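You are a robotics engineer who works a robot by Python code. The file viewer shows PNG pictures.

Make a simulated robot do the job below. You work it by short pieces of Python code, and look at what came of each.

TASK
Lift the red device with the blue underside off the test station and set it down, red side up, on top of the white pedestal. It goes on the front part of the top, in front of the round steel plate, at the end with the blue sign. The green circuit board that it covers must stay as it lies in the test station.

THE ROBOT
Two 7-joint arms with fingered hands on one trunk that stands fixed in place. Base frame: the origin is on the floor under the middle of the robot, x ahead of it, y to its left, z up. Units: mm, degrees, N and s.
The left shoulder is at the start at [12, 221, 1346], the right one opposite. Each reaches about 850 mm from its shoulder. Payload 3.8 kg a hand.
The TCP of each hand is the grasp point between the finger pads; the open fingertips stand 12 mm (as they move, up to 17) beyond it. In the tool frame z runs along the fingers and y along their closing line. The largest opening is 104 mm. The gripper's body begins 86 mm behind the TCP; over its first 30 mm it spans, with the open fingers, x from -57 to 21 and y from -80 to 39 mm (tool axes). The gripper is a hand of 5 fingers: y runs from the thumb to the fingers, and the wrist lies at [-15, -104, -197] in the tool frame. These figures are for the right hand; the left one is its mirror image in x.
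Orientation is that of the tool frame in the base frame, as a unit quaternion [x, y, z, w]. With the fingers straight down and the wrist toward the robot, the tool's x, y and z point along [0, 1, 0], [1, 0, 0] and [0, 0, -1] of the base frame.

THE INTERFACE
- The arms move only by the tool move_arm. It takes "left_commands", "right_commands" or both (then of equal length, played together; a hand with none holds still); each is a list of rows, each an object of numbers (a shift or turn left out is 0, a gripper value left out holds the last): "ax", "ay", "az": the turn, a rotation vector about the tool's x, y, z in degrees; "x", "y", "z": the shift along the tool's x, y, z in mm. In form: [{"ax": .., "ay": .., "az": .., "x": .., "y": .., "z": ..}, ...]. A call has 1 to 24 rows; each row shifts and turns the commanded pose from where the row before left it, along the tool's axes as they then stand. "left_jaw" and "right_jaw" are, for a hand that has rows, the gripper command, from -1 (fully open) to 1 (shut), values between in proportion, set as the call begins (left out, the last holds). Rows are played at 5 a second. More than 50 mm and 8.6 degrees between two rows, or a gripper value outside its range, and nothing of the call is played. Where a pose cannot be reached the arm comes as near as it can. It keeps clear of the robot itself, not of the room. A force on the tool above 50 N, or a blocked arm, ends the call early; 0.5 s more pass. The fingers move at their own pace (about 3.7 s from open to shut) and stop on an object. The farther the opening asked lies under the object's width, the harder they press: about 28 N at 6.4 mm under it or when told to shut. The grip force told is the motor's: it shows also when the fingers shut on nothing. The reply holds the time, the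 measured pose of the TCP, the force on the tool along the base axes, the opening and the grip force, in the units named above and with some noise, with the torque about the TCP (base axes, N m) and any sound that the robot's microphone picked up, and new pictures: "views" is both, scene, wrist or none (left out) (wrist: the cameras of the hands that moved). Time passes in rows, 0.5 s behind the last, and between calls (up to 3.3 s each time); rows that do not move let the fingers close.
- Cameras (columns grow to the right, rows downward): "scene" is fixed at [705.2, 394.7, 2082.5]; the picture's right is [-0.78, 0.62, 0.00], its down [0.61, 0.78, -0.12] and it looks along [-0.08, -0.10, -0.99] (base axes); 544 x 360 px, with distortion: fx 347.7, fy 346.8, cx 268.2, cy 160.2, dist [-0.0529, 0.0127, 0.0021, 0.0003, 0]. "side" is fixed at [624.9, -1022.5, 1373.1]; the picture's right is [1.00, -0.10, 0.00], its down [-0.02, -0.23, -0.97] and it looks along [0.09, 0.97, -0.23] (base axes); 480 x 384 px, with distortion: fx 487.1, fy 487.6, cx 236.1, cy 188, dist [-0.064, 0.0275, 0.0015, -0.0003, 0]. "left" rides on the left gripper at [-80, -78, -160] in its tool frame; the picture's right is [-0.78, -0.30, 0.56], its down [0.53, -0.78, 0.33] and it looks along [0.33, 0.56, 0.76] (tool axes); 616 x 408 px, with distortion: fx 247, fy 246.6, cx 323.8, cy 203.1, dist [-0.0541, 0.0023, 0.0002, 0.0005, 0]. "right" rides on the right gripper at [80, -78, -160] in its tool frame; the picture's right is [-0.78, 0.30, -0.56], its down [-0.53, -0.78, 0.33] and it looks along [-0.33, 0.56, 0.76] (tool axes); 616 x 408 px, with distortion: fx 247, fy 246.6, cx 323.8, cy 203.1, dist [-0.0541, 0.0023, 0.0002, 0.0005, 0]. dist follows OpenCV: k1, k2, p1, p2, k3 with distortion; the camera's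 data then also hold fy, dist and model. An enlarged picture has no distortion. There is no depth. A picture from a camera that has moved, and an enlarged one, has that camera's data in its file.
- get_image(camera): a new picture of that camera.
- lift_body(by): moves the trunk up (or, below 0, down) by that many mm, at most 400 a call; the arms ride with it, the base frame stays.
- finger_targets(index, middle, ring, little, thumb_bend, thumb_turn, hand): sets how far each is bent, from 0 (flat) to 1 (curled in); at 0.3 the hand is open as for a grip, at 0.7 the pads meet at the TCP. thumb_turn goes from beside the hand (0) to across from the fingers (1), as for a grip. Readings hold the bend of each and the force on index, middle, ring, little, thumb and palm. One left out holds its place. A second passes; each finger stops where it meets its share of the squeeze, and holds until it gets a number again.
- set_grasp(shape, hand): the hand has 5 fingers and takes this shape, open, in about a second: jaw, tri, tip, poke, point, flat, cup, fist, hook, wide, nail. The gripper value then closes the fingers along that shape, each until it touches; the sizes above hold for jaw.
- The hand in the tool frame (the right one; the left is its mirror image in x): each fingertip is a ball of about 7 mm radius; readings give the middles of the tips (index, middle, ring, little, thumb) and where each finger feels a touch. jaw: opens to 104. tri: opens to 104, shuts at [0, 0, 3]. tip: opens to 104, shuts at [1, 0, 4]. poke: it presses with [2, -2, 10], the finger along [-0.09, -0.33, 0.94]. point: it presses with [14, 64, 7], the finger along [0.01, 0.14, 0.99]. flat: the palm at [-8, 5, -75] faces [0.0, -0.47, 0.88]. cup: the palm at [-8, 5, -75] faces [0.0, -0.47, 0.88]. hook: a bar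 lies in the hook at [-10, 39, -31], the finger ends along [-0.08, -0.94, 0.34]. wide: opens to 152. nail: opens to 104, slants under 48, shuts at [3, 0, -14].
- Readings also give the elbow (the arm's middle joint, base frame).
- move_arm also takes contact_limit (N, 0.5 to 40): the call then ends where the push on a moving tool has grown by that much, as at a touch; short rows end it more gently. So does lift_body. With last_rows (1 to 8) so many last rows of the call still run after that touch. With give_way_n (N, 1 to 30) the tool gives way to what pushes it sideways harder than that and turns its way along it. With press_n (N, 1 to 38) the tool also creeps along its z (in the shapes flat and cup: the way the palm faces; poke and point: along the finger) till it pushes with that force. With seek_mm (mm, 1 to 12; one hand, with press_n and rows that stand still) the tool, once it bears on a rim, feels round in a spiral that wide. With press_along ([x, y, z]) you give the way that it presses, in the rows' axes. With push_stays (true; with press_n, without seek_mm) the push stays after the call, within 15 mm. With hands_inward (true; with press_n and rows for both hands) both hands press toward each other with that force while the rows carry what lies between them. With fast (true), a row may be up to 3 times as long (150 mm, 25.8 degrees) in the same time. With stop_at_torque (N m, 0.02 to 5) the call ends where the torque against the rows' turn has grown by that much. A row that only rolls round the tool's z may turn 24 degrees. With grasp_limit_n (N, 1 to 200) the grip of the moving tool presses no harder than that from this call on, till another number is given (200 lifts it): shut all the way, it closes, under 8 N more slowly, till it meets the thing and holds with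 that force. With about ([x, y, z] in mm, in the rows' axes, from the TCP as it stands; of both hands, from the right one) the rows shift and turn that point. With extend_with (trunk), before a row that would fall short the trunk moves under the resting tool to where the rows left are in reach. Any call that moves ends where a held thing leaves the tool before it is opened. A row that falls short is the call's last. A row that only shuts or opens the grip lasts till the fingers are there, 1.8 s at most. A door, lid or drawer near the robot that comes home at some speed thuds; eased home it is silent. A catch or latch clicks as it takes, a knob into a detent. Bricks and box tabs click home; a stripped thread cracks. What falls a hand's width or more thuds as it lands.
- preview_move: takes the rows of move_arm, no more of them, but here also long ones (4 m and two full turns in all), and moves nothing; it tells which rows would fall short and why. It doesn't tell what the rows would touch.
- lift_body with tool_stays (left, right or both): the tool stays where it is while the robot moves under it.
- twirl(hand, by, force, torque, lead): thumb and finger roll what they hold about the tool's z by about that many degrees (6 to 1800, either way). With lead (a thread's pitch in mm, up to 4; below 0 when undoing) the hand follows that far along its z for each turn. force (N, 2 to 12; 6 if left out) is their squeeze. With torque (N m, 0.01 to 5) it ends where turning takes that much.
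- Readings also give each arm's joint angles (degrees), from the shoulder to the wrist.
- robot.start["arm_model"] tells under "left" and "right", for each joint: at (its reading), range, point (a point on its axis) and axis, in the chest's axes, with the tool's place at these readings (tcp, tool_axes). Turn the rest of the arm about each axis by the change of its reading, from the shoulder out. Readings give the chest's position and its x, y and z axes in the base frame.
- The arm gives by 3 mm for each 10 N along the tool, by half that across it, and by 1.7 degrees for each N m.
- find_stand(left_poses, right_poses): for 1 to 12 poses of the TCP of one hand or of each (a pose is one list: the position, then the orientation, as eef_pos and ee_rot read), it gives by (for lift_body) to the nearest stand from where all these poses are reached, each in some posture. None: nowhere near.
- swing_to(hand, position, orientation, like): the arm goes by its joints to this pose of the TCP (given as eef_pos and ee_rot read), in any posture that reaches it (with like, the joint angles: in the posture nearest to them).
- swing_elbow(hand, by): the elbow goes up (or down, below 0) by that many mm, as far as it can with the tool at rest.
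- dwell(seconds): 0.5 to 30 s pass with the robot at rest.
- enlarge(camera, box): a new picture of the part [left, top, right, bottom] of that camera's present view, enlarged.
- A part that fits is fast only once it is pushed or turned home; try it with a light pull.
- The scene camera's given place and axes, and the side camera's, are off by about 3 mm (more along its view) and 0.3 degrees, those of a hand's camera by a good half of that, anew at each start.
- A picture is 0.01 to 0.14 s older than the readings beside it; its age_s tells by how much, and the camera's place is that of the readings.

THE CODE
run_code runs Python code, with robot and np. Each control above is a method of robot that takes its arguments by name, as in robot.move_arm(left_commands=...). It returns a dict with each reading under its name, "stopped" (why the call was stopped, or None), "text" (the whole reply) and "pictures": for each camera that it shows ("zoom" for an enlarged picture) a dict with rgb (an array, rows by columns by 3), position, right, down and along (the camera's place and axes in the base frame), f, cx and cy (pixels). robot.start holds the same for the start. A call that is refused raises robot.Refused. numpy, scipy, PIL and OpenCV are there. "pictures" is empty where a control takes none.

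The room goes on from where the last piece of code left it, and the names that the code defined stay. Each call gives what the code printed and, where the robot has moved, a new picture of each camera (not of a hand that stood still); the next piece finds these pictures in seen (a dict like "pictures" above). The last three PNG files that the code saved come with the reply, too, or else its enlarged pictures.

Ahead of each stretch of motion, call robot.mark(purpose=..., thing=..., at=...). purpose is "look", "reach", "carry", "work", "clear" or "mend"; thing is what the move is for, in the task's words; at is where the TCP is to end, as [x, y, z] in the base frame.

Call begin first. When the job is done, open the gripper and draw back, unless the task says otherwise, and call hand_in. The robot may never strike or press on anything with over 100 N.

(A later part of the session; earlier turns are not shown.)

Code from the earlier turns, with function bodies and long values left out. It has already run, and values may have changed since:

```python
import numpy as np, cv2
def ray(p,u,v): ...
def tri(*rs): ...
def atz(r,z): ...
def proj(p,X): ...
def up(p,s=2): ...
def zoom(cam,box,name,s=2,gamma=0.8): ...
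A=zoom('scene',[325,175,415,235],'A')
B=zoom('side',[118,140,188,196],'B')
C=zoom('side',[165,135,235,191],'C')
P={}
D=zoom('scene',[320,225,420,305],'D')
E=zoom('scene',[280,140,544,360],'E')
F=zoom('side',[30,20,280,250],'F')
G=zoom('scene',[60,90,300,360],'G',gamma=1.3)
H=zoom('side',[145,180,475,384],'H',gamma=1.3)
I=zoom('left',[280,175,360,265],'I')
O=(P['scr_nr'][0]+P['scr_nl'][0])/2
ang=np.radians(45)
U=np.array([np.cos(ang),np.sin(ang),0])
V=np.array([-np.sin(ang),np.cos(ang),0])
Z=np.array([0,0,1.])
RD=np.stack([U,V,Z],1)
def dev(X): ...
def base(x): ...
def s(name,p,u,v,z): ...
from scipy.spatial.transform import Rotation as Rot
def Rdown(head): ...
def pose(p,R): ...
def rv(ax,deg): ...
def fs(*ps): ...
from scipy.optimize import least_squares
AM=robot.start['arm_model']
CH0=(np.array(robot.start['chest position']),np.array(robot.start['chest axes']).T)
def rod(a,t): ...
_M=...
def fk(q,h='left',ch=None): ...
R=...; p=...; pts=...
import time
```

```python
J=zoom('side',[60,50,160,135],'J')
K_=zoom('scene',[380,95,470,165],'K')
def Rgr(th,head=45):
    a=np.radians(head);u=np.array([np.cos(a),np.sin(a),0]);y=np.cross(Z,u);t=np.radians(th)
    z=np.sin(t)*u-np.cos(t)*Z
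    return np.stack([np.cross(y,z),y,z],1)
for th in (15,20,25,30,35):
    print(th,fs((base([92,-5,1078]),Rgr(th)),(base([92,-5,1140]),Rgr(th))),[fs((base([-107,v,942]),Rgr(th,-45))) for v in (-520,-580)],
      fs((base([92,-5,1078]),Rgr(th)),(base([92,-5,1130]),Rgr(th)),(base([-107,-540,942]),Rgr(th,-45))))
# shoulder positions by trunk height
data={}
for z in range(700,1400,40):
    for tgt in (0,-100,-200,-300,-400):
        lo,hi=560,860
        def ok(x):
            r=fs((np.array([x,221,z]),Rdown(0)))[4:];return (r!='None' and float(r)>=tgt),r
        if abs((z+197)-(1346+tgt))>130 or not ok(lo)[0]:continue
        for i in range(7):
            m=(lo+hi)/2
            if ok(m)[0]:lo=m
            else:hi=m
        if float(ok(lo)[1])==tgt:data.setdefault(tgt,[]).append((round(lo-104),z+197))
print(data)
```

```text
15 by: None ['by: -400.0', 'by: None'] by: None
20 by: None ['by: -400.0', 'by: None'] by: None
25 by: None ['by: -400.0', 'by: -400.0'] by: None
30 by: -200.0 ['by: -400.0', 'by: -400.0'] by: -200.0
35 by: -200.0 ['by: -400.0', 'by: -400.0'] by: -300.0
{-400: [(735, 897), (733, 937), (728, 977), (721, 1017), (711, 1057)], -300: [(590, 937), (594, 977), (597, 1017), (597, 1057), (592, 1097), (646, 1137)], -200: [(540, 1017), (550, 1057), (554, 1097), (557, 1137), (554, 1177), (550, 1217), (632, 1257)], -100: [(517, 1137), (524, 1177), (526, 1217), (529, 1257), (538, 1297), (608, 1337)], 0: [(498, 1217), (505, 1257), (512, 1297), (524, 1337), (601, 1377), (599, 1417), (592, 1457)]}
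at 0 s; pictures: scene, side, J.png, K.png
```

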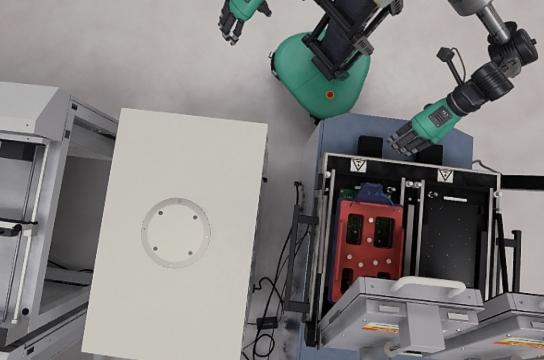

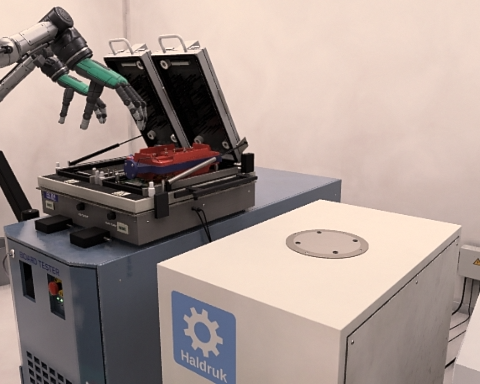

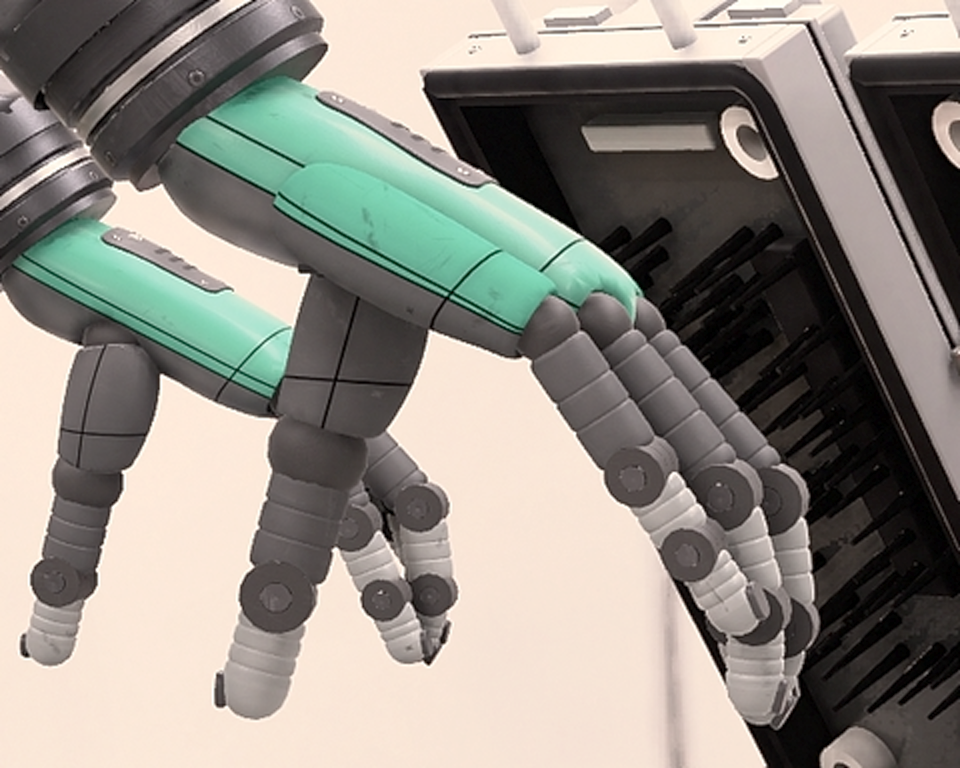

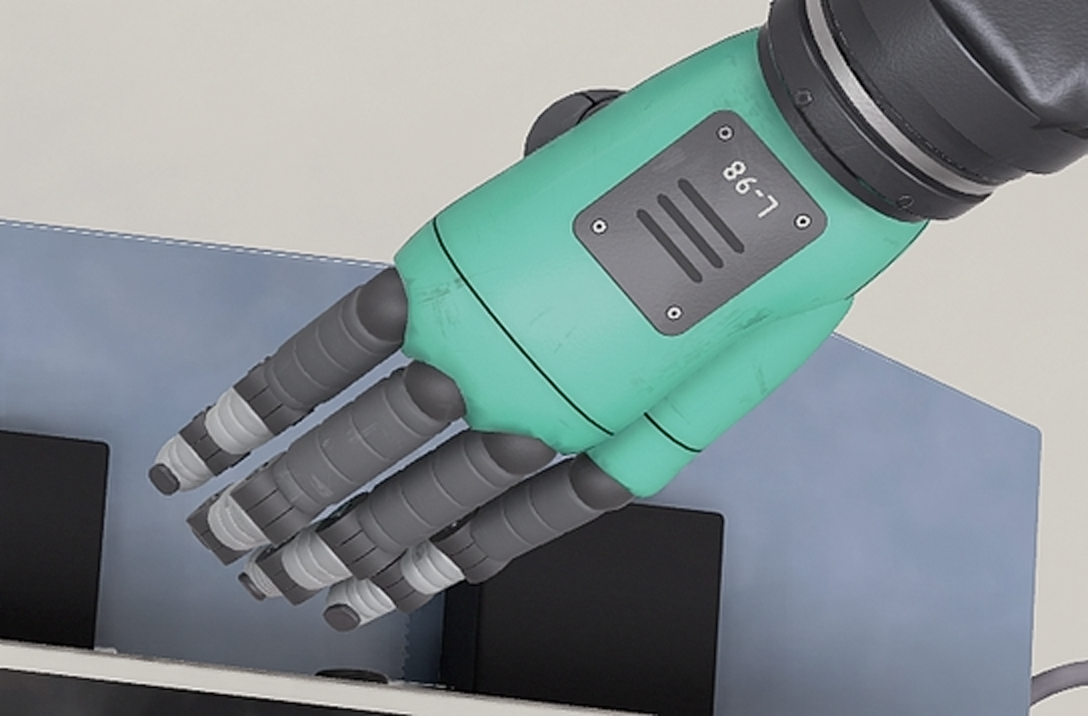

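```python
st=robot.start
pL=np.array(st['left_eef_pos']);RL=Rot.from_quat(st['left_ee_rot']).as_matrix()
pR=np.array(st['right_eef_pos']);RR=Rot.from_quat(st['right_ee_rot']).as_matrix()
mir=np.array([-1,1,1.])
def rJ(u,v):o,d=ray(J,u,v);return ((o-pR)@RR)*mir,(d@RR)*mir
def rK(u,v):o,d=ray(K_,u,v);return (o-pL)@RL,d@RL
for n,a,b in [('lit MCP',(550,322),(600,480)),('lit PIP',(640,472),(465,548)),('lit DIP',(693,548),(398,585)),('lit tip',(738,610),(350,607)),
 ('ring MCP',(602,320),(515,450)),('ring PIP',(729,493),(358,545)),('ring DIP',(758,614),(295,570)),('ring tip',(752,695),(268,575)),
 ('mid MCP',(640,315),(432,392)),('mid PIP',(776,495),(275,500)),('mid DIP',(792,622),(222,528))]:
    print(n,tri(rJ(*a),rK(*b)))
for n,a in [('th base',(365,300)),('th MCP',(318,450)),('th IP',(285,592)),('th tip',(257,685))]:
    o,d=rJ(*a);print(n,o+d*(0-o[0])/d[0])
def atv(r,v):
    o,d=r;o=dev(o);d=d@RD;return o+d*(v-o[1])/d[1]
print('lid rim right low',atv(ray(F,752,475),-115),'mid',atv(ray(F,690,310),-115))
print('bush far right',atv(ray(C,830,135),-75),'bush far left',atv(ray(C,448,90),77))
print('strut',atv(ray(F,533,545),-125),atv(ray(F,683,468),-125),atv(ray(F,785,413),-125))
print('strut end',dev(tri(ray(E,260,422),ray(F,683,468))[0]))
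print('guide pin near',dev(tri(ray(A,824,172),ray(F,358,511))[0]),'white post',dev(tri(ray(E,285,111),ray(F,471,544))[0]))
print('guide far',atv(ray(C,703,398),-75))
print('lower wall right bottom',atv(ray(C,597,497),-89),atv(ray(C,612,418),-89),'blue',atv(ray(C,300,375),-95),atv(ray(C,300,462),-95))
print('near lower wall',atv(ray(B,470,542),-42))
print('fixture corner',dev(tri(ray(E,274,44),ray(F,437,604))[0]))
def ik(p,R,q0,ch,h='left',w=0.02):
    rg=_M[h][5]
    def f(q):
        pp,RR_,_=fk(q,h,ch);return np.r_[pp-p,200*Rot.from_matrix(RR_@R.T).as_rotvec(),w*(q-q0)]
    r=least_squares(f,np.clip(q0,rg[:,0]+1.1,rg[:,1]-1.1),bounds=(rg[:,0]+1,rg[:,1]-1));return r.x,np.linalg.norm(r.fun[:6])
ch=(np.array([33,0,1085.]),np.eye(3))
for nm,p,R in [('pick',base([92,-5,1078]),Rgr(25)),('ret',base([-40,-5,1168]),Rgr(25)),('place',base([-112,-550,942]),Rgr(25,-45))]:
    for q0 in ([60,40,30,50,0,0,0],[60,40,90,50,60,-40,-90],[60,40,0,50,-60,40,0],[60,40,0,50,90,40,-130]):
        q,e=ik(p,R,np.array(q0,float),ch);print(nm,q,round(e,1),fk(q,'left',ch)[2][3])
L=zoom('side',[150,80,260,170],'L',gamma=0.5)
```

```text
lit MCP (array([ 49. ,  19.3, -81.6]), [2.3, 2.3])
lit PIP (array([ 46.7,  37.7, -48.6]), [3.0, 3.0])
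lit DIP (array([ 46. ,  48.5, -31.7]), [3.1, 3.1])
lit tip (array([ 44.6,  56.7, -18.2]), [1.9, 1.9])
ring MCP (array([ 32.2,  28.9, -81.4]), [2.9, 2.9])
ring PIP (array([ 31.3,  55. , -43.2]), [2.5, 2.5])
ring DIP (array([ 29.9,  59.9, -15.9]), [2.2, 2.2])
ring tip (array([28.9, 58. ,  2.9]), [2.6, 2.6])
mid MCP (array([ 10.7,  34.9, -82. ]), [3.0, 3.0])
mid PIP (array([ 11.3,  63.2, -41.7]), [2.0, 2.0])
mid DIP (array([ 11.4,  65.8, -12.4]), [2.1, 2.1])
th base [  0.  -31.2 -86.4]
th MCP [  0.  -44.  -52.4]
th IP [  0.  -53.7 -19.8]
th tip [  0.  -61.5   1.8]
lid rim right low [ 330.5 -115.  1053. ] mid [ 228.5 -115.  1242.3]
bush far right [ 317.9  -75.  1111.8] bush far left [ 327.8   77.  1109.5]
strut [ -12.1 -125.  1033.8] [ 203.9 -125.  1079.3] [ 376.9 -125.  1118.7]
strut end [ 198.7 -129.1 1080.4]
guide pin near [ -63.2   73.8 1048.9] white post [ -86.4 -126.  1047.5]
guide far [ 265.6  -75.  1047.3]
lower wall right bottom [ 208.6  -89.  1031.2] [ 214.7  -89.  1051.1] blue [  96.2  -95.  1079.8] [  95.5  -95.  1058.3]
near lower wall [ -11.7  -42.  1032.1]
fixture corner [-150.8 -141.7 1007.3]
pick [  78.4   23.9   17.8   52.3  -58.5 -105.6   85. ] 0.0 [ 336.5  347.4 1060.2]
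pick [106.8   1.6  86.1  52.2  45.2  74.3 -91.4] 0.0 [ 350.8  258.6 1171.6]
pick [  98.2   55.8  -69.5   52.2 -151.8  114.   -62.8] 0.0 [ 256.4  446.9 1122.3]
pick [ 82.1  16.5  32.1  52.2 104.9  98.9 -97.9] 0.0 [ 349.2  319.  1072.5]
ret [  79.4    8.1   23.8   83.7  -84.4 -114.    58.5] 0.0 [ 360.3  273.9 1058.8]
ret [126.7 -22.   94.5  83.6  27.7  70.  -98.6] 0.1 [ 300.1  138.8 1252. ]
ret [ -8.  140.1   8.2  83.6 -83.  103.8 -40.6] 0.0 [ 133.3  405.  1305.8]
ret [  80.7    5.3   26.8   83.6   92.1  111.2 -121.7] 0.0 [ 362.9  261.1 1064.8]
place [ 66.  -17.7  11.4  50.9 -32.8 -73.9  55.1] 0.0 [340.5 138.  997.9]
place [ 67.3 -22.   20.8  50.9 -40.9 -71.5  51.7] 0.0 [ 337.   121.3 1005. ]
place [ 67.3 -22.   20.8  50.9 -40.9 -71.5  51.7] 0.0 [ 337.   121.3 1005. ]
place [  67.4  -22.    20.8   50.9  139.1   71.5 -128.3] 0.0 [ 337.1  121.3 1005.2]
at 0 s; pictures: L.png
```

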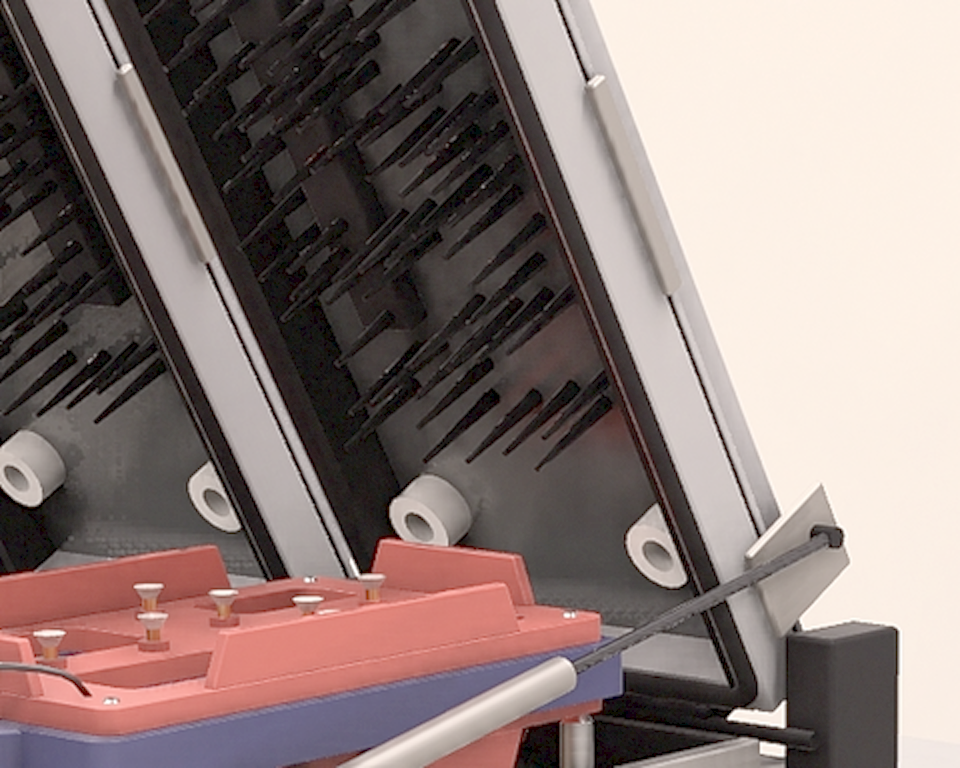

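```python
from scipy.spatial.transform import Slerp
def interp(wps,step=40,dstep=8):
    out=[]
    for (p0,R0),(p1,R1) in zip(wps[:-1],wps[1:]):
        rvv=Rot.from_matrix(R1@R0.T).as_rotvec()
        n=int(max(1,np.ceil(np.linalg.norm(p1-p0)/step),np.ceil(np.degrees(np.linalg.norm(rvv))/dstep)))
        for i in range(1,n+1):out.append((p0+(p1-p0)*i/n,Rot.from_rotvec(rvv*i/n).as_matrix()@R0))
    return out
def rows(p,R,poses):
    out=[]
    for p1,R1 in poses:
        d=R.T@(p1-p);a=np.degrees(Rot.from_matrix(R.T@R1).as_rotvec())
        out.append(dict(x=float(d[0]),y=float(d[1]),z=float(d[2]),ax=float(a[0]),ay=float(a[1]),az=float(a[2])));p,R=p1,R1
    return out
TH=26
Rg=Rgr(TH);pg=base([92,-5,1078])
wp=[(pL,RL),(pg-60*Rg[:,2],Rg),(pg,Rg),(base([85,-5,1115]),Rg),(base([10,-5,1155]),Rg),(base([-30,-250,1155]),Rgr(TH,5)),(base([-110,-530,1080]),Rgr(TH,-45)),(base([-110,-535,938]),Rgr(TH,-45))]
for by,cx,cz in ((-100,-13,1243),(-150,0,1190),(-200,15,1137),(-250,33,1085)):
    ch=(np.array([cx,0,cz*1.]),np.eye(3));q=np.array(AM['left']['at'])
    print('by',by)
    q,e=ik(pL,RL,q,ch);print(q,round(e,1),fk(q,'left',ch)[2][3])
    for a,b in zip(wp[:-1],wp[1:]):
        for p,R in interp([a,b]):q,e=ik(p,R,q,ch)
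        pts=fk(q,'left',ch)[2];print(q,round(e,1),pts[3],round(np.linalg.norm(pts[5]-pts[1])))
print(robot.preview_move(left_commands=rows(pL,RL,interp(wp[:3])))['text'])
```

```text
by -100
[ -27.1   70.    77.4  119.1   88.2 -104.6    9.8] 0.0 [  -0.6  505.2 1175.5]
[-65.  125.8  56.1  56.7  66.  -96.6 140. ] 0.0 [ 206.6  443.5 1309. ] 574
[-65.  139.   24.9  44.7  93.7 -79.  140.2] 0.0 [ 245.3  403.1 1315.7] 596
[-59.1 138.4  24.   47.8  92.8 -82.1 139.2] 0.0 [ 235.   405.6 1336.6] 591
[-36.8 132.2  18.   76.3  87.4 -90.7 150.6] 0.0 [ 171.   431.1 1389. ] 525
[-50.2 146.   37.6  75.2  83.8 -77.  135.9] 0.0 [ 235.5  369.2 1387. ] 528
[-65.  146.   51.8  79.8  65.8 -37.2 117.4] 94.0 [ 265.7  364.9 1334.6] 514
[-65.  146.   38.   86.4  52.6 -27.3 136.8] 150.0 [ 265.3  369.1 1328.9] 493
by -150
[ -23.6   77.1   81.   113.4   92.  -110.6   11.4] 0.0 [  29.4  512.1 1154.9]
[ -61.2  123.8   61.6   58.3   61.3 -103.   135.4] 0.0 [ 207.8  449.1 1266.7] 571
[-65.  128.9  51.2  49.7  70.2 -92.3 136.9] 0.0 [ 230.1  433.7 1258.7] 588
[-60.6 128.9  51.2  50.7  69.4 -95.9 134.8] 0.0 [ 224.2  433.8 1273. ] 586
[ -46.5  118.3   51.    76.4   65.6 -110.1  142.7] 0.0 [ 167.7  467.1 1286.3] 524
[-55.5 137.6  59.2  75.8  71.3 -91.5 129.7] 0.0 [ 240.3  399.  1309.6] 526
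[-65.  146.   58.8  77.9  69.1 -43.9 110.9] 75.1 [ 278.5  363.2 1284.8] 520
[-65.  146.   42.8  85.   57.8 -31.2 130. ] 117.1 [ 278.6  367.5 1277.8] 498
by -200
[ -45.8   84.5  107.7  106.3   96.7 -114.    12.2] 0.1 [  48.6  514.3 1143.9]
[ -65.   121.9   79.7   58.2   48.9 -111.6  127.6] 0.0 [ 219.3  453.4 1208.2] 571
[ -65.   124.6   66.3   52.5   58.3 -101.3  131.6] 0.0 [ 230.4  445.8 1206.2] 582
[ -61.3  125.7   66.6   51.7   57.5 -104.4  128.7] 0.0 [ 229.2  442.2 1219.6] 584
[ -39.3  119.6   49.5   75.2   66.  -114.   137.9] 0.0 [ 173.5  463.7 1251.9] 528
[-49.6 138.1  59.   75.1  74.  -95.2 125.8] 0.0 [ 242.9  397.1 1277.7] 528
[-65.  146.   66.6  76.2  70.8 -51.7 105.3] 61.2 [ 292.9  361.7 1235.5] 525
[-65.  146.   48.7  83.6  62.7 -36.8 123. ] 87.6 [ 293.7  365.8 1227.3] 502
by -250
[ -65.    86.   133.   103.1   98.8 -114.    11.9] 24.8 [  65.6  513.7 1104.1]
[ -53.5  123.5   69.9   57.    53.  -113.4  124.2] 0.0 [ 227.1  449.1 1186.8] 573
[ -60.   123.3   69.4   54.    54.5 -106.7  126.9] 0.0 [ 237.1  449.6 1168.1] 580
[ -56.7  125.6   69.6   51.3   53.7 -109.2  123.5] 0.0 [ 239.2  442.3 1182.5] 585
[ -27.7  124.6   38.6   72.9   72.3 -114.   134.1] 0.0 [ 177.4  450.8 1235. ] 534
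[-39.8 141.2  51.5  73.4  81.5 -95.5 122.3] 0.0 [ 242.   385.8 1259.5] 533
[-65.  146.   74.9  75.   71.2 -59.9 100.7] 51.6 [ 309.9  360.5 1187.5] 528
[-65.  146.   55.7  82.4  66.7 -44.4 116.4] 62.3 [ 311.6  363.9 1178.4] 506
every row is in reach
left fingertips at the last pose, as now bent (base frame): [[513.0, 693.0, 1078.0], [502.0, 683.0, 1070.0], [489.0, 671.0, 1066.0], [476.0, 654.0, 1077.0], [592.0, 606.0, 1076.0]]
at 0 s; pictures: scene, side
```

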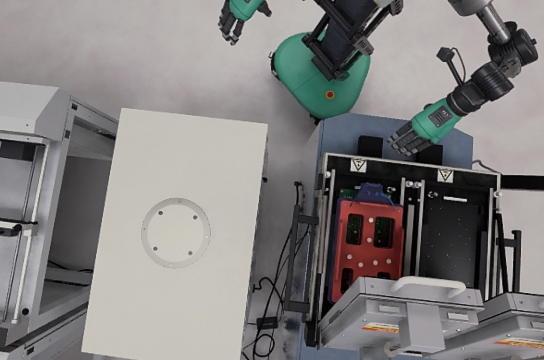

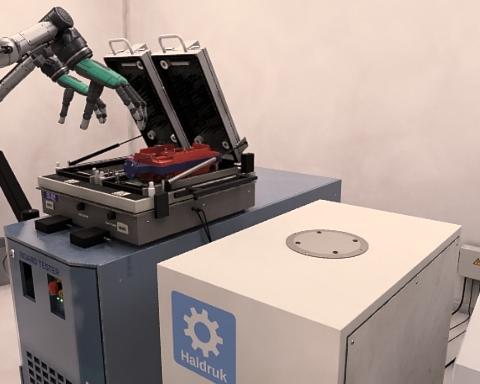

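```python
r=robot.preview_move(left_commands=rows(pL,RL,wp[1:6]+[(np.array([730,150,1160.]),Rgr(TH,-45))]));print(r)
q0=np.array(AM['left']['at'])
pp=base([25,-5,1260])
for like in ([70,45,15,60,-55,-100,85],[60,55,20,60,-20,-100,100],[90,50,-20,60,0,-100,110],[90,20,70,60,60,85,-90]):
    q1,e=ik(pp,Rg,np.array(like,float),CH0);print('q1',q1,round(e,1))
    for t in np.linspace(0,1,9):
        p,R,pts=fk(q0+(q1-q0)*t);print('  tcp',dev(p),'cam',dev(p+R@[-80,-78,-160]),'elb',pts[3],'wr',dev(pts[5]))
# swivel ranges
def swivel(p,R,ch,q):
    S=fk(q,'left',ch)[2][1];W=p+R@np.array([15,-104,-197.]);n=(W-S)/np.linalg.norm(W-S)
    a=-Z+n*n[2];a/=np.linalg.norm(a);b=np.cross(n,a)
    for s_ in (-40,-20,0,20,40,60,80):
        d=np.cos(np.radians(s_))*a+np.sin(np.radians(s_))*b
        def f(q):
            pp,RR_,pts=fk(q,'left',ch);e=pts[3]-S;e-=n*(e@n);e/=np.linalg.norm(e)
            return np.r_[pp-p,200*Rot.from_matrix(RR_@R.T).as_rotvec(),50*(e-d)]
        r=least_squares(f,q);q=r.x;print('   ',s_,q,round(r.cost,1),fk(q,'left',ch)[2][3])
ch=(np.array([-13,0,1243.]),np.eye(3))
for k in (2,4,5):
    print(k);swivel(*wp[k],ch,np.array([70,20,30,60,-70,-90,80.]))
```

```text
{'stopped': None, 'text': 'every row is in reach\nleft fingertips at the last pose, as now bent (base frame): [[776.0, 185.0, 1160.0], [766.0, 196.0, 1152.0], [755.0, 209.0, 1148.0], [738.0, 222.0, 1158.0], [689.0, 107.0, 1158.0]]', 'every row is in reach': '', 'left fingertips at the last pose, as now bent (base frame)': [[776.0, 185.0, 1160.0], [766.0, 196.0, 1152.0], [755.0, 209.0, 1148.0], [738.0, 222.0, 1158.0], [689.0, 107.0, 1158.0]], 'pictures': {}}
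q1 [  62.    21.    14.    66.1  -49.9 -110.    92.1] 0.0
  tcp [-207.    35.4 1235.9] cam [-318.8   34.  1395.9] elb [ -54.   482.2 1228.9] wr [-270.3  119.9 1433.1]
  tcp [-145.7   76.5 1224.9] cam [-247.    48.5 1389.4] elb [ -33.2  469.8 1197. ] wr [-236.6  150.1 1415.6]
  tcp [ -98.1  108.  1201. ] cam [-175.8   64.3 1374.6] elb [  -1.8  455.5 1170.3] wr [-202.8  165.  1390.3]
  tcp [ -61.3  122.1 1170.9] cam [-110.2   72.9 1353.3] elb [  38.4  439.3 1152.1] wr [-168.5  160.2 1363.5]
  tcp [ -32.5  116.4 1144.7] cam [ -53.7   67.4 1332.4] elb [  84.8  421.2 1144.9] wr [-134.8  134.1 1342.9]
  tcp [  -9.5   94.1 1133.3] cam [  -9.2   45.2 1322.2] elb [ 134.2  401.4 1150.3] wr [-104.4   88.4 1335.7]
  tcp [   8.8   61.7 1145.4] cam [  21.2    8.9 1332.8] elb [ 182.7  380.  1169.2] wr [ -81.6   28.  1347.2]
  tcp [  21.6   26.7 1186.8] cam [  34.5  -35.9 1371.2] elb [ 226.7  357.2 1201. ] wr [ -70.5  -40.4 1379.3]
  tcp [  25.   -5. 1260.] cam [  26.8  -83.  1438.9] elb [ 262.4  333.2 1244.2] wr [ -75.  -109.4 1430.7]
q1 [  60.8   27.3    5.5   66.1  -38.8 -114.    96.5] 0.0
  tcp [-207.    35.4 1235.9] cam [-318.8   34.  1395.9] elb [ -54.   482.2 1228.9] wr [-270.3  119.9 1433.1]
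  tcp [-151.3   68.5 1221.3] cam [-248.6   42.2 1388.4] elb [ -31.9  471.8 1199.9] wr [-235.1  143.4 1414.7]
  tcp [-106.3   91.3 1196.9] cam [-178.5   50.3 1373.6] elb [  -0.8  459.8 1176.1] wr [-200.   152.1 1390.7]
  tcp [ -69.9   98.9 1169.5] cam [-113.2   52.2 1353.9] elb [  37.9  446.3 1160.2] wr [-165.4  142.9 1366.9]
  tcp [ -40.3   90.9 1147.5] cam [ -56.9   42.9 1335.9] elb [  81.8  431.3 1154.2] wr [-132.6  114.9 1349.8]
  tcp [ -15.7   70.9 1139.6] cam [ -12.3   21.4 1328.3] elb [ 128.1  414.8 1159.7] wr [-104.1   70.6 1345.1]
  tcp [   4.3   44.4 1152.9] cam [  18.2   -9.7 1339.9] elb [ 173.8  397.1 1177. ] wr [ -83.1   14.3 1356.6]
  tcp [  19.1   17.6 1192.4] cam [  32.4  -46.  1376.4] elb [ 215.6  378.1 1206. ] wr [ -72.6  -47.8 1385.7]
  tcp [  25.   -5. 1260.] cam [  26.8  -83.  1438.9] elb [ 250.4  358.  1245.5] wr [ -75.  -109.4 1430.7]
q1 [  91.    59.6  -75.9   66.    38.7 -114.   134.2] 0.0
  tcp [-207.    35.4 1235.9] cam [-318.8   34.  1395.9] elb [ -54.   482.2 1228.9] wr [-270.3  119.9 1433.1]
  tcp [-187.9    1.4 1207.2] cam [-260.5   -2.6 1388.3] elb [ -13.2  480.3 1210.8] wr [-227.4   95.9 1406.1]
  tcp [-170.3  -39.  1184. ] cam [-204.9  -48.3 1375.8] elb [  30.1  477.3 1204.4] wr [-192.    55.9 1385.4]
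  tcp [-152.3  -77.6 1166.9] cam [-155.3  -97.1 1361. ] elb [  72.5  473.6 1209.7] wr [-165.3    7.2 1373.5]
  tcp [-129.9 -106.1 1156.5] cam [-111.2 -138.9 1348. ] elb [ 111.   469.5 1225.7] wr [-146.1  -41.9 1370.2]
  tcp [ -99.4 -117.5 1155.6] cam [ -69.8 -163.4 1342.9] elb [ 142.9  465.5 1250.8] wr [-131.1  -83.5 1374.4]
  tcp [ -59.6 -106.1 1168.9] cam [ -29.7 -163.1 1353.2] elb [ 166.4  462.2 1282.7] wr [-115.9 -111.5 1385.4]
  tcp [ -14.5  -68.7 1202.6] cam [   5.5 -135.3 1384.9] elb [ 180.1  459.9 1318.8] wr [ -97.3 -121.2 1403.7]
  tcp [  25.   -5. 1260.] cam [  26.8  -83.  1438.9] elb [ 183.6  458.9 1356.6] wr [ -75.  -109.3 1430.8]
q1 [ 87.4  -7.8  70.   66.   68.4  76.4 -93.2] 0.0
  tcp [-207.    35.4 1235.9] cam [-318.8   34.  1395.9] elb [ -54.   482.2 1228.9] wr [-270.3  119.9 1433.1]
  tcp [-118.6   45.3 1329.1] cam [-284.9   93.1 1419.5] elb [ -32.3  460.6 1182.3] wr [-252.2  192.5 1431.8]
  tcp [ -54.4  116.4 1416.8] cam [-247.4  145.6 1417.9] elb [  10.1  434.1 1144.7] wr [-234.1  248.7 1400.6]
  tcp [ -16.   222.6 1452.5] cam [-199.7  181.4 1401.2] elb [  68.4  403.4 1123.9] wr [-208.3  273.  1349.9]
  tcp [   8.7  313.  1418.2] cam [-141.4  194.7 1378.5] elb [ 135.   369.1 1125.6] wr [-171.3  256.1 1298.2]
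  tcp [  32.   339.1 1335.8] cam [ -76.8  178.5 1357.8] elb [ 200.5  331.8 1151.7] wr [-126.8  197.3 1267. ]
  tcp [  53.7  279.4 1254.4] cam [ -15.7  124.8 1351.2] elb [ 255.5  292.3 1200.6] wr [ -85.6  105.5 1274.7]
  tcp [  58.5  150.3 1222. ] cam [  25.7   33.  1374.5] elb [ 292.   251.3 1266.9] wr [ -62.9   -3.2 1330.5]
  tcp [  25.   -5. 1260.] cam [  26.8  -83.  1438.9] elb [ 304.5  209.8 1342.5] wr [ -74.9 -109.4 1430.8]
2
    -40 [ 72.2  12.   46.1  44.7 -80.4 -84.1  97.9] 0.0 [ 300.8  302.7 1176.7]
    -20 [ 67.1  18.4  29.   44.7 -61.8 -90.9 100.2] 0.0 [ 288.   326.6 1161.2]
    0 [ 64.1  25.8  11.9  44.7 -42.9 -96.5 104.6] 0.0 [ 273.5  353.8 1155.8]
    20 [  63.7   33.8   -6.2   44.7  -23.3 -100.4  110.6] 0.0 [ 258.9  380.8 1161.3]
    40 [  66.5   41.4  -26.3   44.7   -3.3 -102.   117.7] 0.0 [ 246.   404.5 1176.9]
    60 [  73.4   47.7  -49.4   44.7   16.8 -101.2  124.9] 0.0 [ 236.3  422.1 1200.8]
    80 [ 84.3  51.4 -76.   44.6  36.5 -98.  131.4] 0.0 [ 231.   431.3 1230.1]
4
    -40 [ 68.1  -1.   42.7  76.3 -83.8 -93.3  79.5] 0.0 [ 306.1  235.9 1154.4]
    -20 [  60.6    9.6   28.    76.3  -67.1 -104.5   82.4] 0.0 [ 288.4  283.3 1125.7]
    0 [  55.8   21.7   14.1   76.3  -48.6 -114.4   89. ] 0.0 [ 265.1  335.6 1115.8]
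    20 [  54.    34.5   -0.4   76.3  -27.4 -121.6   99.4] 0.0 [ 238.8  386.5 1125.9]
    40 [  56.6   47.3  -17.3   76.3   -3.8 -124.7  112.7] 0.0 [ 213.   429.8 1154.6]
    60 [  67.1   58.7  -41.    76.3   20.2 -123.   126.6] 0.0 [ 190.5  460.4 1198.5]
    80 [  91.    65.4  -77.4   76.3   42.2 -117.   138.1] 0.0 [ 174.2  474.6 1252.4]
5
    -40 [ 67.2 -18.8  35.2  75.2 -72.  -85.3  65.2] 0.0 [ 296.   142.8 1156.2]
    -20 [ 61.2  -7.4  18.5  75.2 -55.6 -95.6  70.2] 0.0 [ 295.3  192.7 1128. ]
    0 [  58.8    5.2    3.1   75.2  -37.8 -104.    78.2] 0.0 [ 290.9  248.9 1118.2]
    20 [  59.9   17.9  -12.5   75.2  -18.4 -109.4   88.8] 0.0 [ 283.4  304.8 1128.1]
    40 [  65.    29.9  -29.9   75.2    2.2 -111.1  100.9] 0.0 [ 273.8  353.7 1156.4]
    60 [  75.1   39.6  -51.1   75.2   22.6 -108.6  112.8] 0.0 [ 263.1  389.5 1199.7]
    80 [  90.7   45.2  -77.1   75.2   41.7 -102.5  122.9] 0.0 [ 252.7  408.1 1252.8]
at 0 s; pictures: scene, side
```

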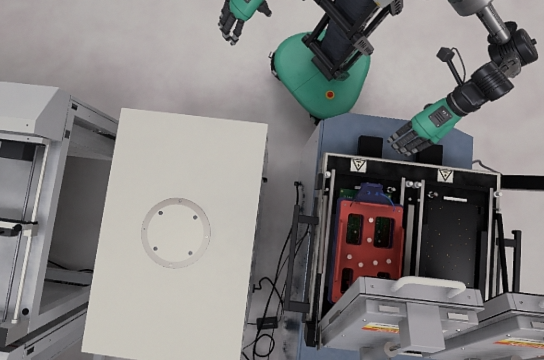

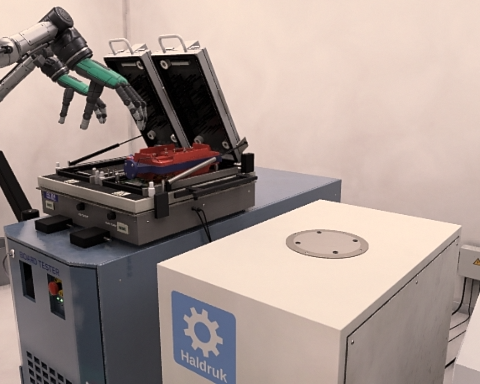

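```python
def smooth(wps,n,ramp=3):
    # poses along the waypoints, eased at both ends
    L=[max(np.linalg.norm(b[0]-a[0])/45,np.degrees(Rot.from_matrix(b[1]@a[1].T).magnitude())/8) for a,b in zip(wps[:-1],wps[1:])]
    s=np.r_[0,np.cumsum(L)];w=np.minimum(1,np.minimum(np.arange(1,n+1),np.arange(n,0,-1))/ramp);t=np.clip(np.cumsum(w)/w.sum()*s[-1],0,s[-1])
    sl=Slerp(s,Rot.from_matrix([x[1] for x in wps]));Ps=np.array([x[0] for x in wps])
    return [(np.array([np.interp(a,s,Ps[:,k]) for k in range(3)]),sl(a).as_matrix()) for a in t]
def show(r):
    global last
    last=r
    print('stopped',r['stopped'],'t',r['time'],'dev',dev(r['left_eef_pos']))
    print(r['text'])
cmd=(pL,RL)
def go(poses,**kw):
    global cmd
    r=robot.move_arm(left_commands=rows(*cmd,poses),**kw);cmd=poses[-1];show(r);return r
p1=base([60,-5,1232])
ps=smooth([cmd,(p1,Rg)],20)
pv=robot.preview_move(left_commands=rows(*cmd,ps));print(pv['text'])
if 'every row is in reach' in pv:
    robot.mark(purpose='reach',thing='red device',at=[float(x) for x in pg])
    go(ps,left_jaw=-0.08)
```

```text
every row is in reach
left fingertips at the last pose, as now bent (base frame): [[491.0, 670.0, 1232.0], [479.0, 660.0, 1224.0], [467.0, 649.0, 1220.0], [453.0, 632.0, 1231.0], [569.0, 583.0, 1231.0]]
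stopped None t 4.5 dev [  60.2   -6.4 1231.8]
time: 4.5
left_eef_pos: [527.3, 624.3, 1231.8]
left_ee_rot: [-0.373, 0.9, 0.087, 0.206]
left_wrist_force: [-0.2, 0.9, 0.7]
left_torque: [0.0, -0.03, 0.0]
left_grip_width: 55.7
left_grasp_force: 0.0
left_shape: jaw
left_bend: [0.49, 0.49, 0.48, 0.49, 0.49, 1.0]
left_finger forces: [0.1, 0.0, 0.0, 0.0, 0.1, 0.1]
left_fingertips: [[-5.8, 35.3, 3.9], [11.1, 35.5, 3.6], [26.0, 35.5, 0.1], [41.9, 37.5, -12.0], [-0.6, -36.2, 2.9]]
left_joint angles: [-61.6, 131.9, 43.9, 52.4, 76.0, -92.1, 140.7]
left_elbow: [208.5, 426.7, 1426.8]
right_eef_pos: [468.9, 16.7, 1266.8]
right_ee_rot: [0.707, 0.707, -0.001, -0.001]
right_wrist_force: [-0.9, 0.6, 0.0]
right_torque: [-0.01, 0.01, 0.03]
right_grip_width: 103.8
right_grasp_force: 0.0
right_shape: jaw
right_bend: [0.3, 0.3, 0.3, 0.3, 0.3, 0.97]
right_finger forces: [0.0, 0.0, 0.0, 0.0, 0.0, 0.1]
right_fingertips: [[5.9, 57.4, 3.2], [-11.1, 58.5, 3.9], [-27.8, 59.6, -0.2], [-42.9, 57.3, -19.3], [0.5, -59.5, 2.4]]
right_joint angles: [94.1, 22.6, -74.6, 103.1, -119.4, 97.6, -105.7]
right_elbow: [289.2, -309.6, 1371.6]
left joints allow a turn about the tool's z of: [200.0, -10.0]
trunk travel left (down, up): [-416.0, 40.0]
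chest position: [-28.3, 0.7, 1347.0]
chest axes: [[1.0, 0.0, -0.0055], [0.0, 1.0, -0.0002], [0.0055, 0.0002, 1.0]]
at 4 s; pictures: scene, left, side
```

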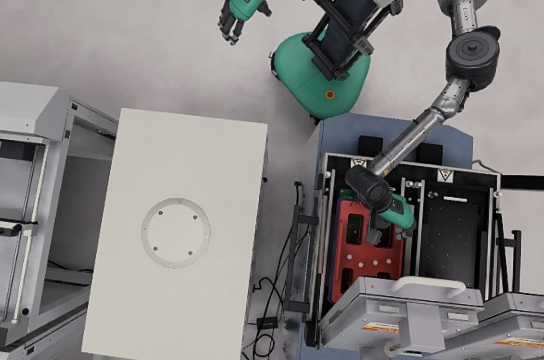

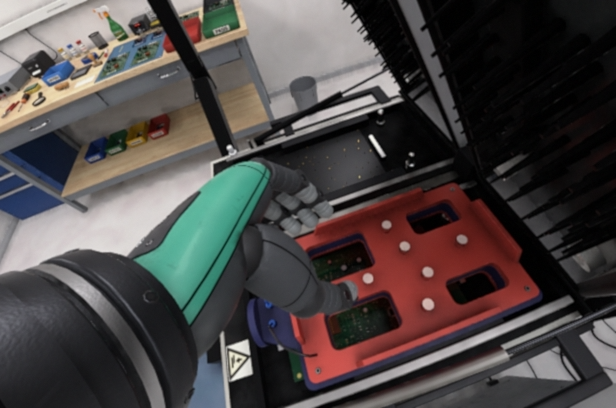

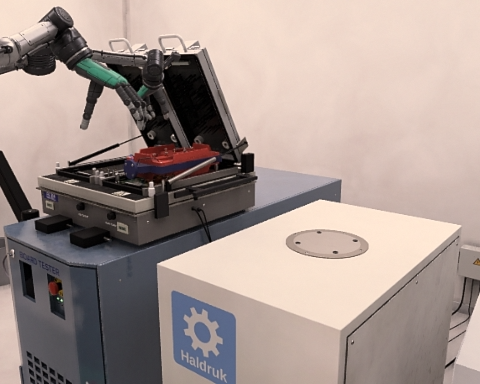

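```python
def pv(poses):
    r=robot.preview_move(left_commands=rows(*cmd,poses));print(r['text']);return 'every row is in reach' in r
pv(wp[1:6]+[(np.array([730,150,1160.]),Rgr(TH,-45))])
pv(wp[1:6]+[(np.array([660,150,1300.]),Rgr(TH,-45))])
qc=np.array(last['left_joint angles'])
for by,sx,sz,pitch in ((-200,55,1137,10),(-300,95,1030,0),(-300,95,1030,15),(-300,95,1030,30),(-350,120,970,20),(-400,145,900,20),(-400,145,930,40)):
    Rc=rv([0,1,0],pitch);ch=(np.array([sx,0,sz*1.])-Rc@[40,0,0],Rc)
    for u,v,h in ((-110,-535,-45),(-125,-500,-45),(-125,-500,-35),(-135,-490,-40)):
        q,e=ik(base([u,v,936]),Rgr(TH,h),np.array([-50,140,50,80,65,-45,115.]),ch);print(by,pitch,(u,v,h),q,round(e,1))
M=zoom('left',[270,200,450,390],'M')
N=zoom('left',[370,165,560,335],'N')
```

```text
left hand would fall short: row 2, 3, 6 (row 2: joint 1, 2 at its end (1 is at the shoulder); short by 51.0 mm and 0.0 degrees; another posture of the arm reaches the last pose; with extend_with the robot looks for a place from which the rows are in reach)
left fingertips at the last pose, as now bent (base frame): [[760.0, 169.0, 1159.0], [749.0, 179.0, 1152.0], [738.0, 191.0, 1148.0], [726.0, 205.0, 1153.0], [705.0, 123.0, 1158.0]]
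left hand would fall short: row 2, 3, 6 (row 2: joint 1, 2 at its end (1 is at the shoulder); short by 51.0 mm and 0.0 degrees; another posture of the arm reaches the last pose; with extend_with the robot looks for a place from which the rows are in reach)
left fingertips at the last pose, as now bent (base frame): [[690.0, 169.0, 1299.0], [679.0, 180.0, 1292.0], [668.0, 192.0, 1289.0], [656.0, 206.0, 1293.0], [636.0, 123.0, 1298.0]]
-200 10 (-110, -535, -45) [-65.  146.   61.   78.1  59.  -42.6 117.6] 68.2
-200 10 (-125, -500, -45) [-65.  146.   61.8  80.   59.5 -48.1 117.4] 38.3
-200 10 (-125, -500, -35) [-65.  146.   62.7  81.9  57.4 -54.2 126.6] 49.9
-200 10 (-135, -490, -40) [-65.  146.   62.8  82.6  58.  -53.7 122.9] 35.2
-300 0 (-110, -535, -45) [-65.  146.   64.1  81.4  69.3 -54.2 110.6] 41.1
-300 0 (-125, -500, -45) [-65.  146.   66.1  83.3  69.7 -61.4 110.4] 13.4
-300 0 (-125, -500, -35) [-65.  146.   66.7  85.6  66.7 -67.  120.6] 26.2
-300 0 (-135, -490, -40) [-65.  146.   67.3  86.1  67.7 -67.1 116.6] 11.8
-300 15 (-110, -535, -45) [-65.  146.   85.6  77.5  58.1 -65.2 104.3] 29.3
-300 15 (-125, -500, -45) [-65.  146.   87.8  79.9  58.2 -73.1 104.2] 3.5
-300 15 (-125, -500, -35) [-65.  146.   87.4  82.4  55.1 -78.1 114.6] 16.4
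-300 15 (-135, -490, -40) [-65.  146.   88.2  83.   56.3 -78.6 110.5] 2.6
-300 30 (-110, -535, -45) [-53.  146.   90.   77.5  55.5 -67.  103.1] 28.9
-300 30 (-125, -500, -45) [-51.4 146.   89.8  79.9  57.  -74.  103.6] 3.4
-300 30 (-125, -500, -35) [-51.8 146.   89.9  82.4  53.5 -79.2 113.9] 16.3
-300 30 (-135, -490, -40) [-51.  146.   89.7  83.   55.4 -79.3 110. ] 2.5
-350 20 (-110, -535, -45) [-55.8 146.   90.   79.   61.2 -73.5 101.4] 21.5
-350 20 (-125, -500, -45) [-45.3 146.   77.3  82.4  70.3 -73.9 105. ] 0.0
-350 20 (-125, -500, -35) [-54.4 146.   89.9  84.   59.4 -85.3 112.3] 10.3
-350 20 (-135, -490, -40) [-44.2 146.   76.8  85.6  69.2 -78.4 111.7] 0.0
-400 20 (-110, -535, -45) [-47.6 146.   90.   79.3  67.4 -78.9  99.1] 20.5
-400 20 (-125, -500, -45) [-37.3 146.   78.   82.2  76.8 -79.2 101.7] 0.0
-400 20 (-125, -500, -35) [-45.8 146.   89.9  84.   66.  -90.2 109.8] 10.4
-400 20 (-135, -490, -40) [-36.4 146.   78.2  85.2  75.6 -83.8 108.1] 0.0
-400 40 (-110, -535, -45) [-30.6 146.   90.   80.5  65.2 -78.6 100.8] 14.9
-400 40 (-125, -500, -45) [-13.9 145.8  69.1  85.8  79.2 -73.3 105.7] 0.0
-400 40 (-125, -500, -35) [-28.9 146.   89.9  85.4  63.7 -90.1 111.8] 5.0
-400 40 (-135, -490, -40) [-12.6 146.   68.9  88.8  78.3 -77.6 112.3] 0.0
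at 4 s; pictures: scene, side, M.png, N.png
```

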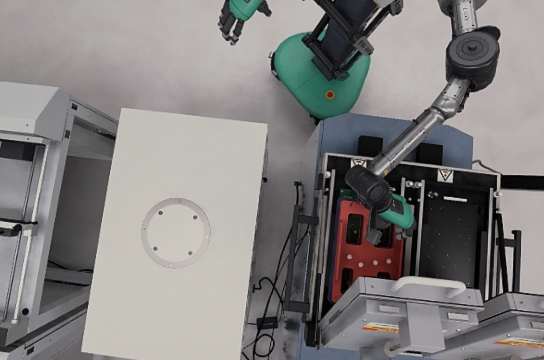

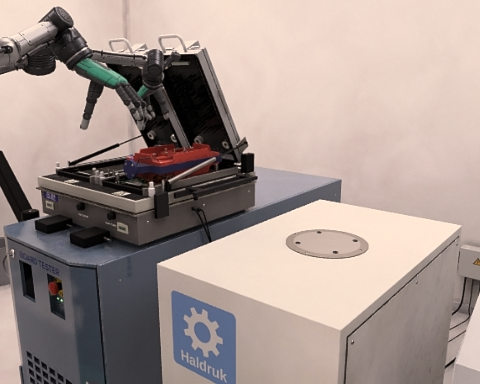

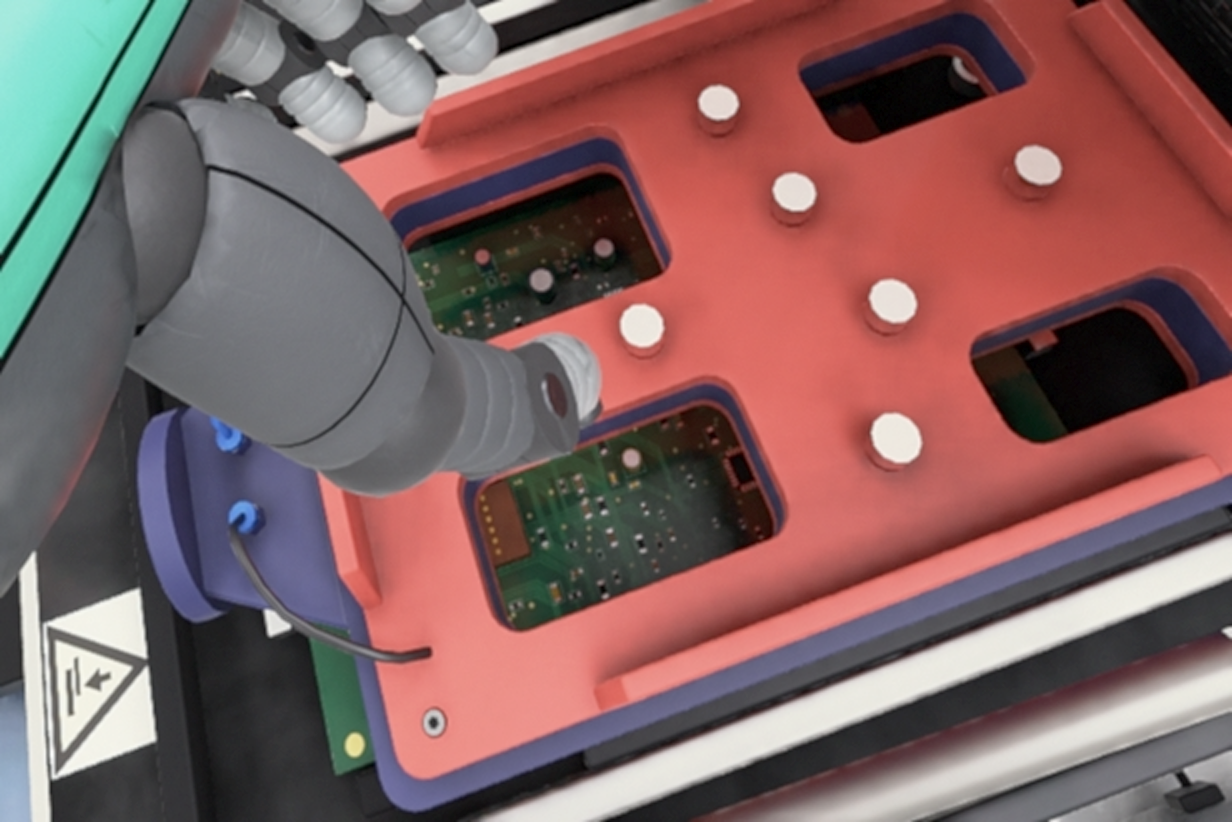

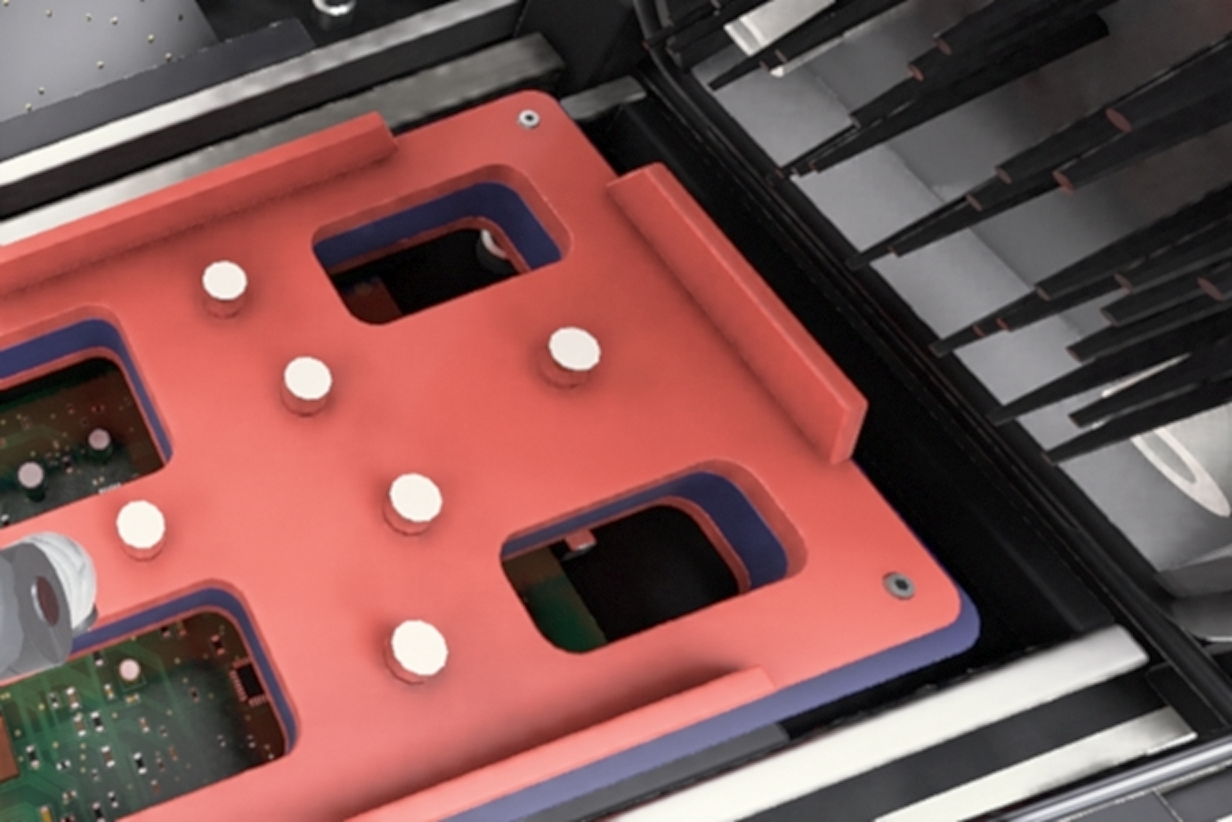

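```python
print('scr_nr',dev(atz(ray(M,433,722),1092.5)),'scr_fr',dev(atz(ray(N,900,584),1092.5)),'scr_fl',dev(atz(ray(N,529,118),1092.5)))
for n,a,b in [('cup2',(641,326),(532,133)),('cup3',(896,437),(358,280)),('cup6',(718,102),(706,322))]:
    X,e=tri(ray(M,*a),ray(D,*b));print(n,dev(X),e,dev(atz(ray(M,*a),1106)))
for n,u,v in [('R far',762,440),('R near',473,550),('R in',650,390),('R out',650,584),('L far',648,192),('L in',600,298),('L out',500,158)]:s(n,M,u,v,1091)
def pvq(poses):
    return 'every row is in reach' in robot.preview_move(left_commands=rows(*cmd,poses))
tail=[(pg+[0,0,60],Rg),(base([-30,-250,1240]),Rgr(TH,5)),(np.array([700,150,1200.]),Rgr(TH,-45))]
sl=Slerp([0,1],Rot.from_matrix([Rg,RL]))
for zend in (1150,1190,1230):
  for dz in (-40,0,40,80):
    out=[]
    for f in (0.3,0.4,0.5,0.6,0.7,0.8,0.9,1.0):
        A_=(p1+(pL-p1)*f+[0,0,dz],sl(f).as_matrix())
        out.append(int(pvq([A_,(base([58,-5,zend]),Rg)]+tail)))
    print(zend,dz,out)
```

```text
scr_nr [   1.7  -77.8 1092.5] scr_fr [ 260.2  -77.3 1092.5] scr_fl [ 259.8   77.6 1092.5]
cup2 [  90.8   -4.  1102.9] [0.4, 0.4] [  90.8   -4.6 1106. ]
cup3 [ 142.2  -55.2 1105.7] [0.7, 0.7] [ 142.7  -54.8 1106. ]
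cup6 [ 141.1   51.9 1111. ] [0.1, 0.1] [ 142.4   54.2 1106. ]
R far [ 111.7  -42.1 1091. ]
R near [  23.7  -42.8 1091. ]
R in [  87.3  -19.  1091. ]
R out [  67.5  -65.7 1091. ]
L far [ 111.4   39.2 1091. ]
L in [  83.6   11.8 1091. ]
L out [  69.3   69.  1091. ]
1150 -40 [0, 0, 0, 1, 1, 1, 1, 1]
1150 0 [0, 0, 0, 1, 1, 1, 1, 1]
1150 40 [0, 0, 0, 1, 1, 1, 1, 0]
1150 80 [0, 0, 0, 1, 1, 1, 1, 1]
1190 -40 [0, 0, 0, 0, 1, 1, 1, 1]
1190 0 [0, 0, 0, 1, 1, 1, 1, 1]
1190 40 [0, 0, 0, 0, 1, 1, 1, 1]
1190 80 [0, 0, 0, 0, 1, 1, 1, 1]
1230 -40 [0, 0, 0, 0, 0, 0, 0, 0]
1230 0 [0, 0, 0, 0, 0, 0, 0, 0]
1230 40 [0, 0, 0, 0, 0, 0, 0, 0]
1230 80 [0, 0, 0, 0, 0, 0, 0, 0]
at 4 s; pictures: scene, side
```

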